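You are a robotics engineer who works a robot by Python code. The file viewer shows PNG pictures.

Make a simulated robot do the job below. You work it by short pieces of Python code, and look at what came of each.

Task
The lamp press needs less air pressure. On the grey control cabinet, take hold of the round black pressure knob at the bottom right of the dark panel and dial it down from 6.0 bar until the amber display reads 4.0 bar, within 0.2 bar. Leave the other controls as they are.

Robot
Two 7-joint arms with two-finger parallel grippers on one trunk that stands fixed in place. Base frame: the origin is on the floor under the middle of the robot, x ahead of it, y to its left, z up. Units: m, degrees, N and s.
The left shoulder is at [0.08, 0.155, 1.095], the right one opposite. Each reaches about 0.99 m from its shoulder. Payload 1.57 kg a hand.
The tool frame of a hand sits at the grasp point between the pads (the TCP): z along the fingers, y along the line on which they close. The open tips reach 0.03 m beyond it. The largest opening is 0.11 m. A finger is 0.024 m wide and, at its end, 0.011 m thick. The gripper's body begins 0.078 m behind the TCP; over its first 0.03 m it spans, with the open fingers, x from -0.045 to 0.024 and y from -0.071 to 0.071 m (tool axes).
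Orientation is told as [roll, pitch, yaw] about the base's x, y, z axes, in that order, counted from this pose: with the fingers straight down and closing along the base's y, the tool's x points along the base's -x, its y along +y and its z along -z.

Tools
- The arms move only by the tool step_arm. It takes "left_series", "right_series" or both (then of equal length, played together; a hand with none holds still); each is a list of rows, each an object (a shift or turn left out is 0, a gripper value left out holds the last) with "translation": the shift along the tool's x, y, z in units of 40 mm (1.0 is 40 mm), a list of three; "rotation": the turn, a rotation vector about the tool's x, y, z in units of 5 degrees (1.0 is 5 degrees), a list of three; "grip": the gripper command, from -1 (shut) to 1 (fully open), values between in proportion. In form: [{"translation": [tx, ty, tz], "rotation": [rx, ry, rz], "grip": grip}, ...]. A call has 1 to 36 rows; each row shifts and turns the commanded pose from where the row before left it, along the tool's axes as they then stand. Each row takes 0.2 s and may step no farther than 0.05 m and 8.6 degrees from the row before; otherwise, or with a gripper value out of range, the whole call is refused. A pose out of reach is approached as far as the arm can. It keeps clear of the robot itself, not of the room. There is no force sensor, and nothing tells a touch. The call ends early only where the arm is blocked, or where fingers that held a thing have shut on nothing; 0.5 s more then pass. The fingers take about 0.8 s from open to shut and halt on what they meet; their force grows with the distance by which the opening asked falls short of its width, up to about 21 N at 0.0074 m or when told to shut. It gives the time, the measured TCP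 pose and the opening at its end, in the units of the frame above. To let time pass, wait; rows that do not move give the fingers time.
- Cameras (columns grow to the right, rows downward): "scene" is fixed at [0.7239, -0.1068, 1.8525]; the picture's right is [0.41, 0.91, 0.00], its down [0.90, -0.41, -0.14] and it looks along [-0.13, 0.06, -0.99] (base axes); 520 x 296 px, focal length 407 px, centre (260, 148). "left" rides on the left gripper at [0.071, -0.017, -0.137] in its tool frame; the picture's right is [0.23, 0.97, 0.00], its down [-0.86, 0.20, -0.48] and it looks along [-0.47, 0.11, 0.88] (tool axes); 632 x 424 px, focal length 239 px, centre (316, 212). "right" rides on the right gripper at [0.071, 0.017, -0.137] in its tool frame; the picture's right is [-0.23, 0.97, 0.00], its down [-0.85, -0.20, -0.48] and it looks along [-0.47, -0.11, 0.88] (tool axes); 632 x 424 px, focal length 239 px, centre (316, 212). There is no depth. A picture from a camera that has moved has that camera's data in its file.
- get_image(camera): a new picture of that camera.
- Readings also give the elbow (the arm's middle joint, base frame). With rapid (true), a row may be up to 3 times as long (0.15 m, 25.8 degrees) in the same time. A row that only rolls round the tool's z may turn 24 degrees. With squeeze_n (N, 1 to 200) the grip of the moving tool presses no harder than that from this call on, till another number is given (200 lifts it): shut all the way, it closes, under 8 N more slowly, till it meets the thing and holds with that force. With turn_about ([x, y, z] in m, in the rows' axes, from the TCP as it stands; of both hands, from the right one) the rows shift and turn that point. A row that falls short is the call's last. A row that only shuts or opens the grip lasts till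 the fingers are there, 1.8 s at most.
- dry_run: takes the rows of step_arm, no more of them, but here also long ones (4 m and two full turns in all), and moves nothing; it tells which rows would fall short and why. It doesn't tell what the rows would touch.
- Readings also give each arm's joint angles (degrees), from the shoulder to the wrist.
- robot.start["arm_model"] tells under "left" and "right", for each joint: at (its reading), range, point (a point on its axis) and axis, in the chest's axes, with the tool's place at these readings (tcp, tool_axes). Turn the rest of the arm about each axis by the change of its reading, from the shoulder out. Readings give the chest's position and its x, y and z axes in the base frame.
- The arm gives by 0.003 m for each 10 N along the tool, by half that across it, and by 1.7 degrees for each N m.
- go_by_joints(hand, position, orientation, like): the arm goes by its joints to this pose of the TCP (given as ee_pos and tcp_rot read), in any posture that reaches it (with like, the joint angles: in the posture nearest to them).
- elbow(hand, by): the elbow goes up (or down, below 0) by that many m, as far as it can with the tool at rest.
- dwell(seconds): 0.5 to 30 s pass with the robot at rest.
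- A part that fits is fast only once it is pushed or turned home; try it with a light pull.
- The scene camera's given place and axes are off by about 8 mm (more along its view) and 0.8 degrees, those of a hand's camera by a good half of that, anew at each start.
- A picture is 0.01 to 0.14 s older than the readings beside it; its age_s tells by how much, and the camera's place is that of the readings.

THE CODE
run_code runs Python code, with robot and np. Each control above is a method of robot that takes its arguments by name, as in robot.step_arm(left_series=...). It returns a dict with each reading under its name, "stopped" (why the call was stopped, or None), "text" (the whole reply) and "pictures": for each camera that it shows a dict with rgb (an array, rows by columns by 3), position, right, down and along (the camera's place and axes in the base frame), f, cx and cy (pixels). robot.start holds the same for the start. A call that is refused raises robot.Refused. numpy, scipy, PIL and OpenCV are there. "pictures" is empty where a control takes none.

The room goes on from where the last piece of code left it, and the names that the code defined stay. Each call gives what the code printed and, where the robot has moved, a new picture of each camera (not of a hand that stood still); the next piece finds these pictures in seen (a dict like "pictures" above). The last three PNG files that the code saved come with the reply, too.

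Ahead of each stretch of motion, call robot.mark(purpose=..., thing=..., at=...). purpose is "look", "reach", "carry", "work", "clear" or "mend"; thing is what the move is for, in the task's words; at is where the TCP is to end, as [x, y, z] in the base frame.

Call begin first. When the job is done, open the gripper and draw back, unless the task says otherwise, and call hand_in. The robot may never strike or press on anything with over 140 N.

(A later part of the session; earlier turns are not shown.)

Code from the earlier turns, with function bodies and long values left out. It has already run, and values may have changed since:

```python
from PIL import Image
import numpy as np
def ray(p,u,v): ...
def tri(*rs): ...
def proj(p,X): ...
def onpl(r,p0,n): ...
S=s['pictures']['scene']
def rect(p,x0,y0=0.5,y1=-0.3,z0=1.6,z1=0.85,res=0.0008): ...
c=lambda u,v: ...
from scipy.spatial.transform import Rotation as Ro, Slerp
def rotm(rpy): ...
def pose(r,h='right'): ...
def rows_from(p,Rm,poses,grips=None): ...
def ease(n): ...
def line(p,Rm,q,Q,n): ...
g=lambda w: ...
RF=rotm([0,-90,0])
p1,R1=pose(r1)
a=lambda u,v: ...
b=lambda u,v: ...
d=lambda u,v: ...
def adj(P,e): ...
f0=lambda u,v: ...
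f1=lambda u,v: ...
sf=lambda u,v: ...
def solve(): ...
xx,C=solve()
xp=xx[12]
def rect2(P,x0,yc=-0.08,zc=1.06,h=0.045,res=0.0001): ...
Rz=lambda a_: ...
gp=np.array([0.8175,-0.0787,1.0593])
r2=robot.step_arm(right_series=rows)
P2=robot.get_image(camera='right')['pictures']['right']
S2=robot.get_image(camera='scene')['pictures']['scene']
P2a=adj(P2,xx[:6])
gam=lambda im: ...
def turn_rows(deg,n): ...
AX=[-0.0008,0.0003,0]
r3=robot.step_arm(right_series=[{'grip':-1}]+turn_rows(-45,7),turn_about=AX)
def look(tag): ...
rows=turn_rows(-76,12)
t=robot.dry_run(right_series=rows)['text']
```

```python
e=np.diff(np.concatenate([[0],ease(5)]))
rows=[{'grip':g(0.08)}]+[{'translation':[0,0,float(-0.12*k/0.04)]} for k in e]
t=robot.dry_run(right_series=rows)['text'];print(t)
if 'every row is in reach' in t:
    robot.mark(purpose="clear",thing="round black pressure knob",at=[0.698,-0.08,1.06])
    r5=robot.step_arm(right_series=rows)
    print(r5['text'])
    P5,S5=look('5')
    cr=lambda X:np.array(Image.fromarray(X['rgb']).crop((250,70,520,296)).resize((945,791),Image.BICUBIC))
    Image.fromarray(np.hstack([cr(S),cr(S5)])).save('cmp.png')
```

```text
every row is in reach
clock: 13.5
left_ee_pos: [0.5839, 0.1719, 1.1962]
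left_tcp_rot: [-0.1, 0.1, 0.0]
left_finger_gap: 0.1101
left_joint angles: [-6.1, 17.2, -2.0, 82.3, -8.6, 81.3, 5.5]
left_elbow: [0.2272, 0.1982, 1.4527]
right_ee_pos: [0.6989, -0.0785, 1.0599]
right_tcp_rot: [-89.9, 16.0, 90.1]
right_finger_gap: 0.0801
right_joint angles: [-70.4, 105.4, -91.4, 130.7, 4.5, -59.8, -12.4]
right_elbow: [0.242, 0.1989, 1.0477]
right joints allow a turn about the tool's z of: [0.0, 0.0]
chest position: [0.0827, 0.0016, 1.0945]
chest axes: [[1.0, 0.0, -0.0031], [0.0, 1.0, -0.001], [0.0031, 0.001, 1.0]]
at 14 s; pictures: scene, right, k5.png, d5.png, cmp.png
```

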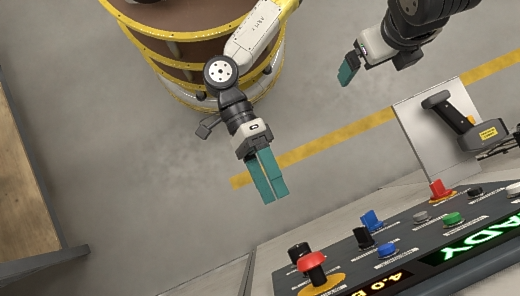

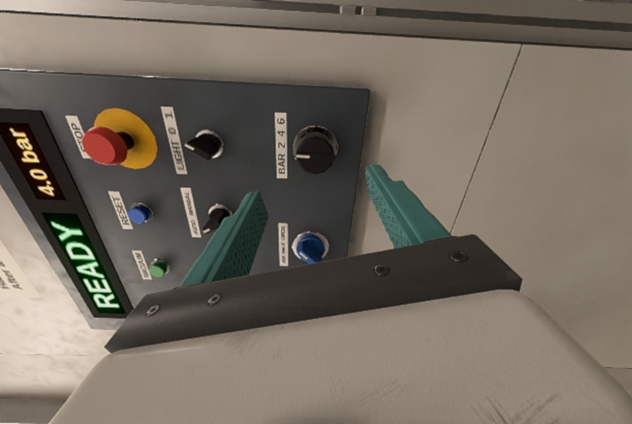

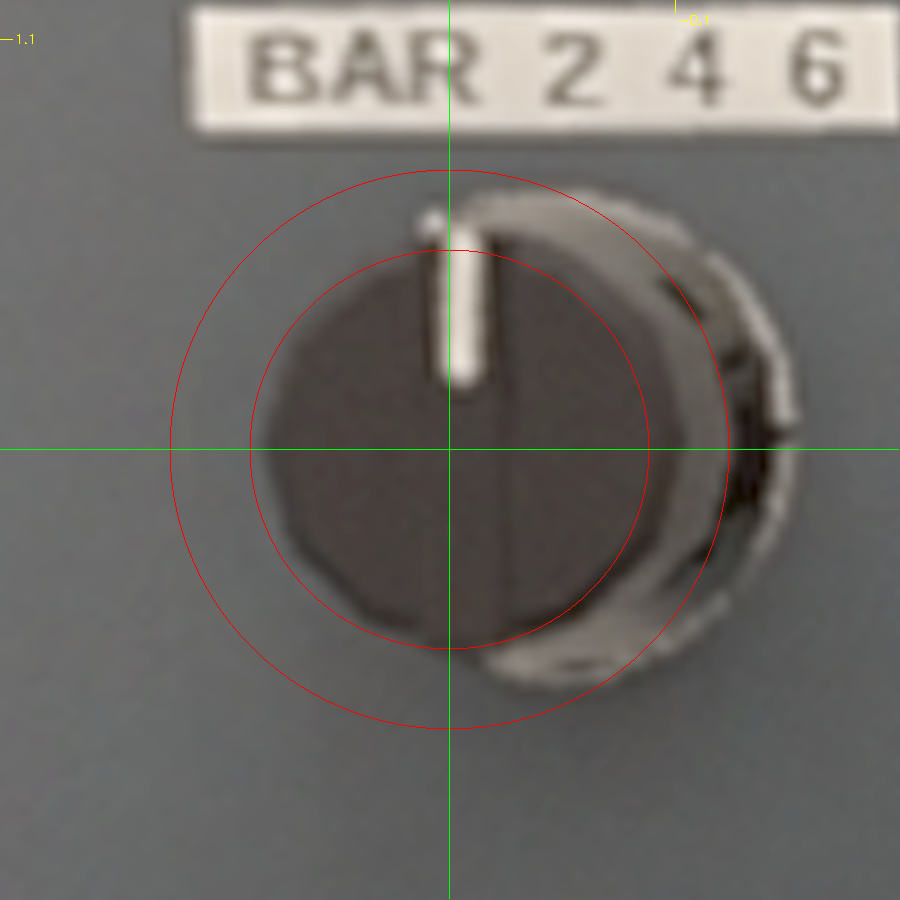

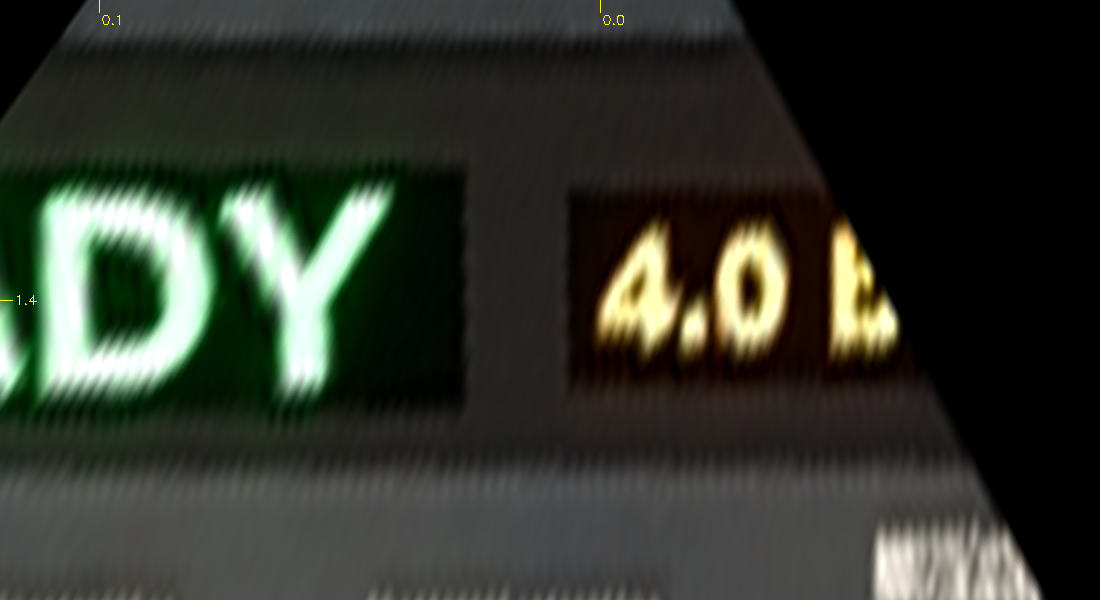

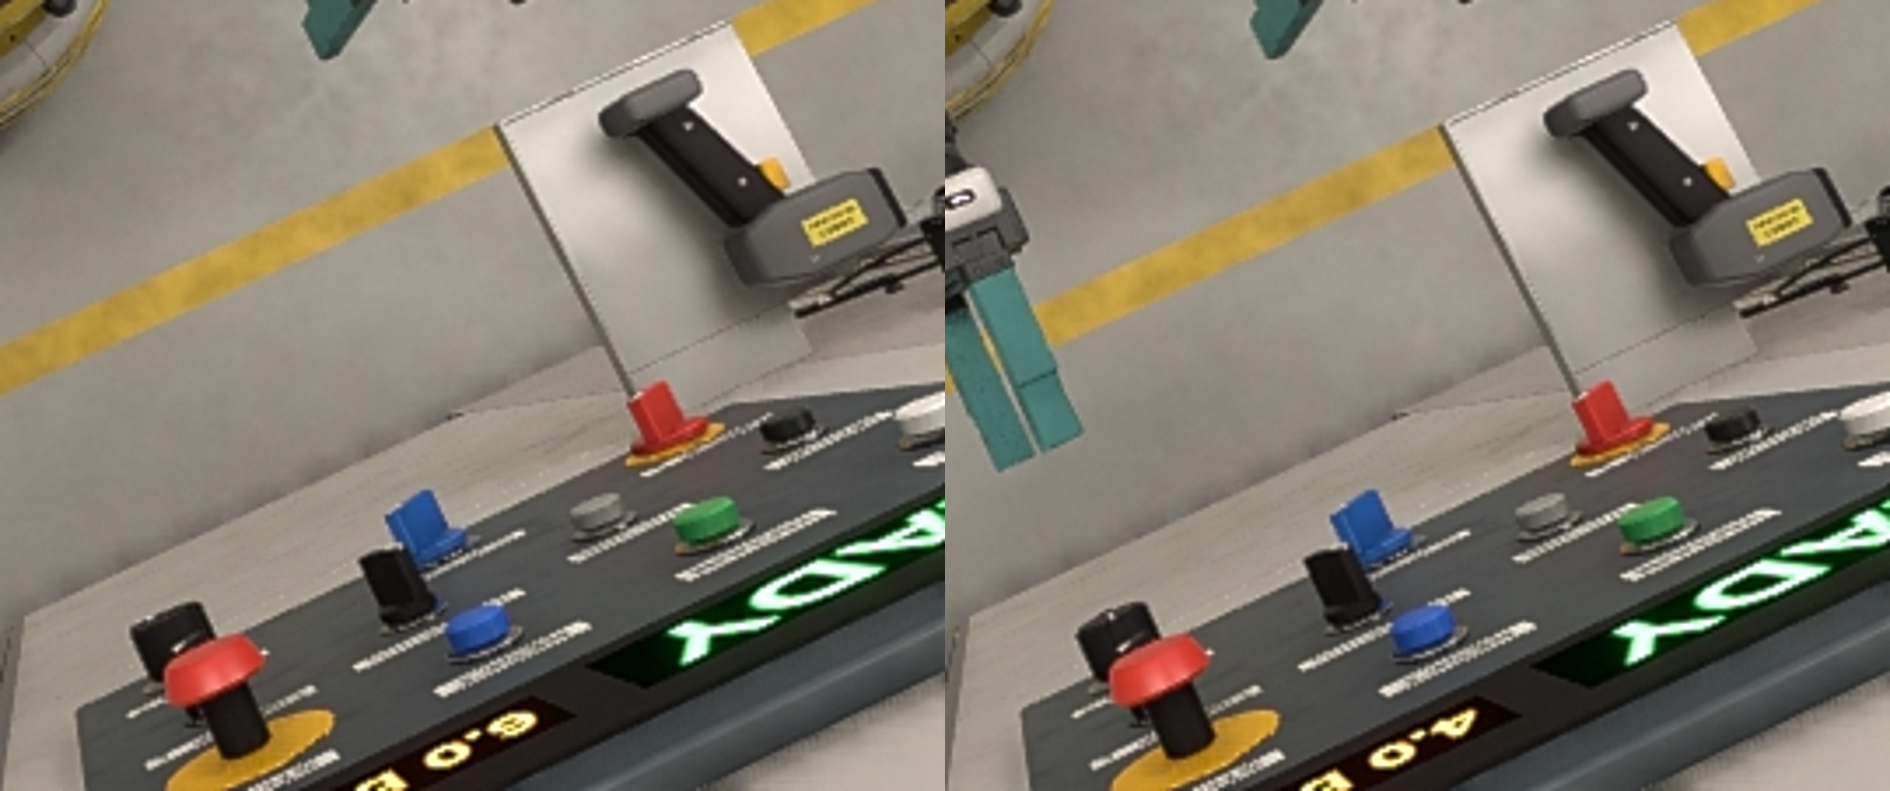

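Request:
hand_in()

```text
Handed in.
```

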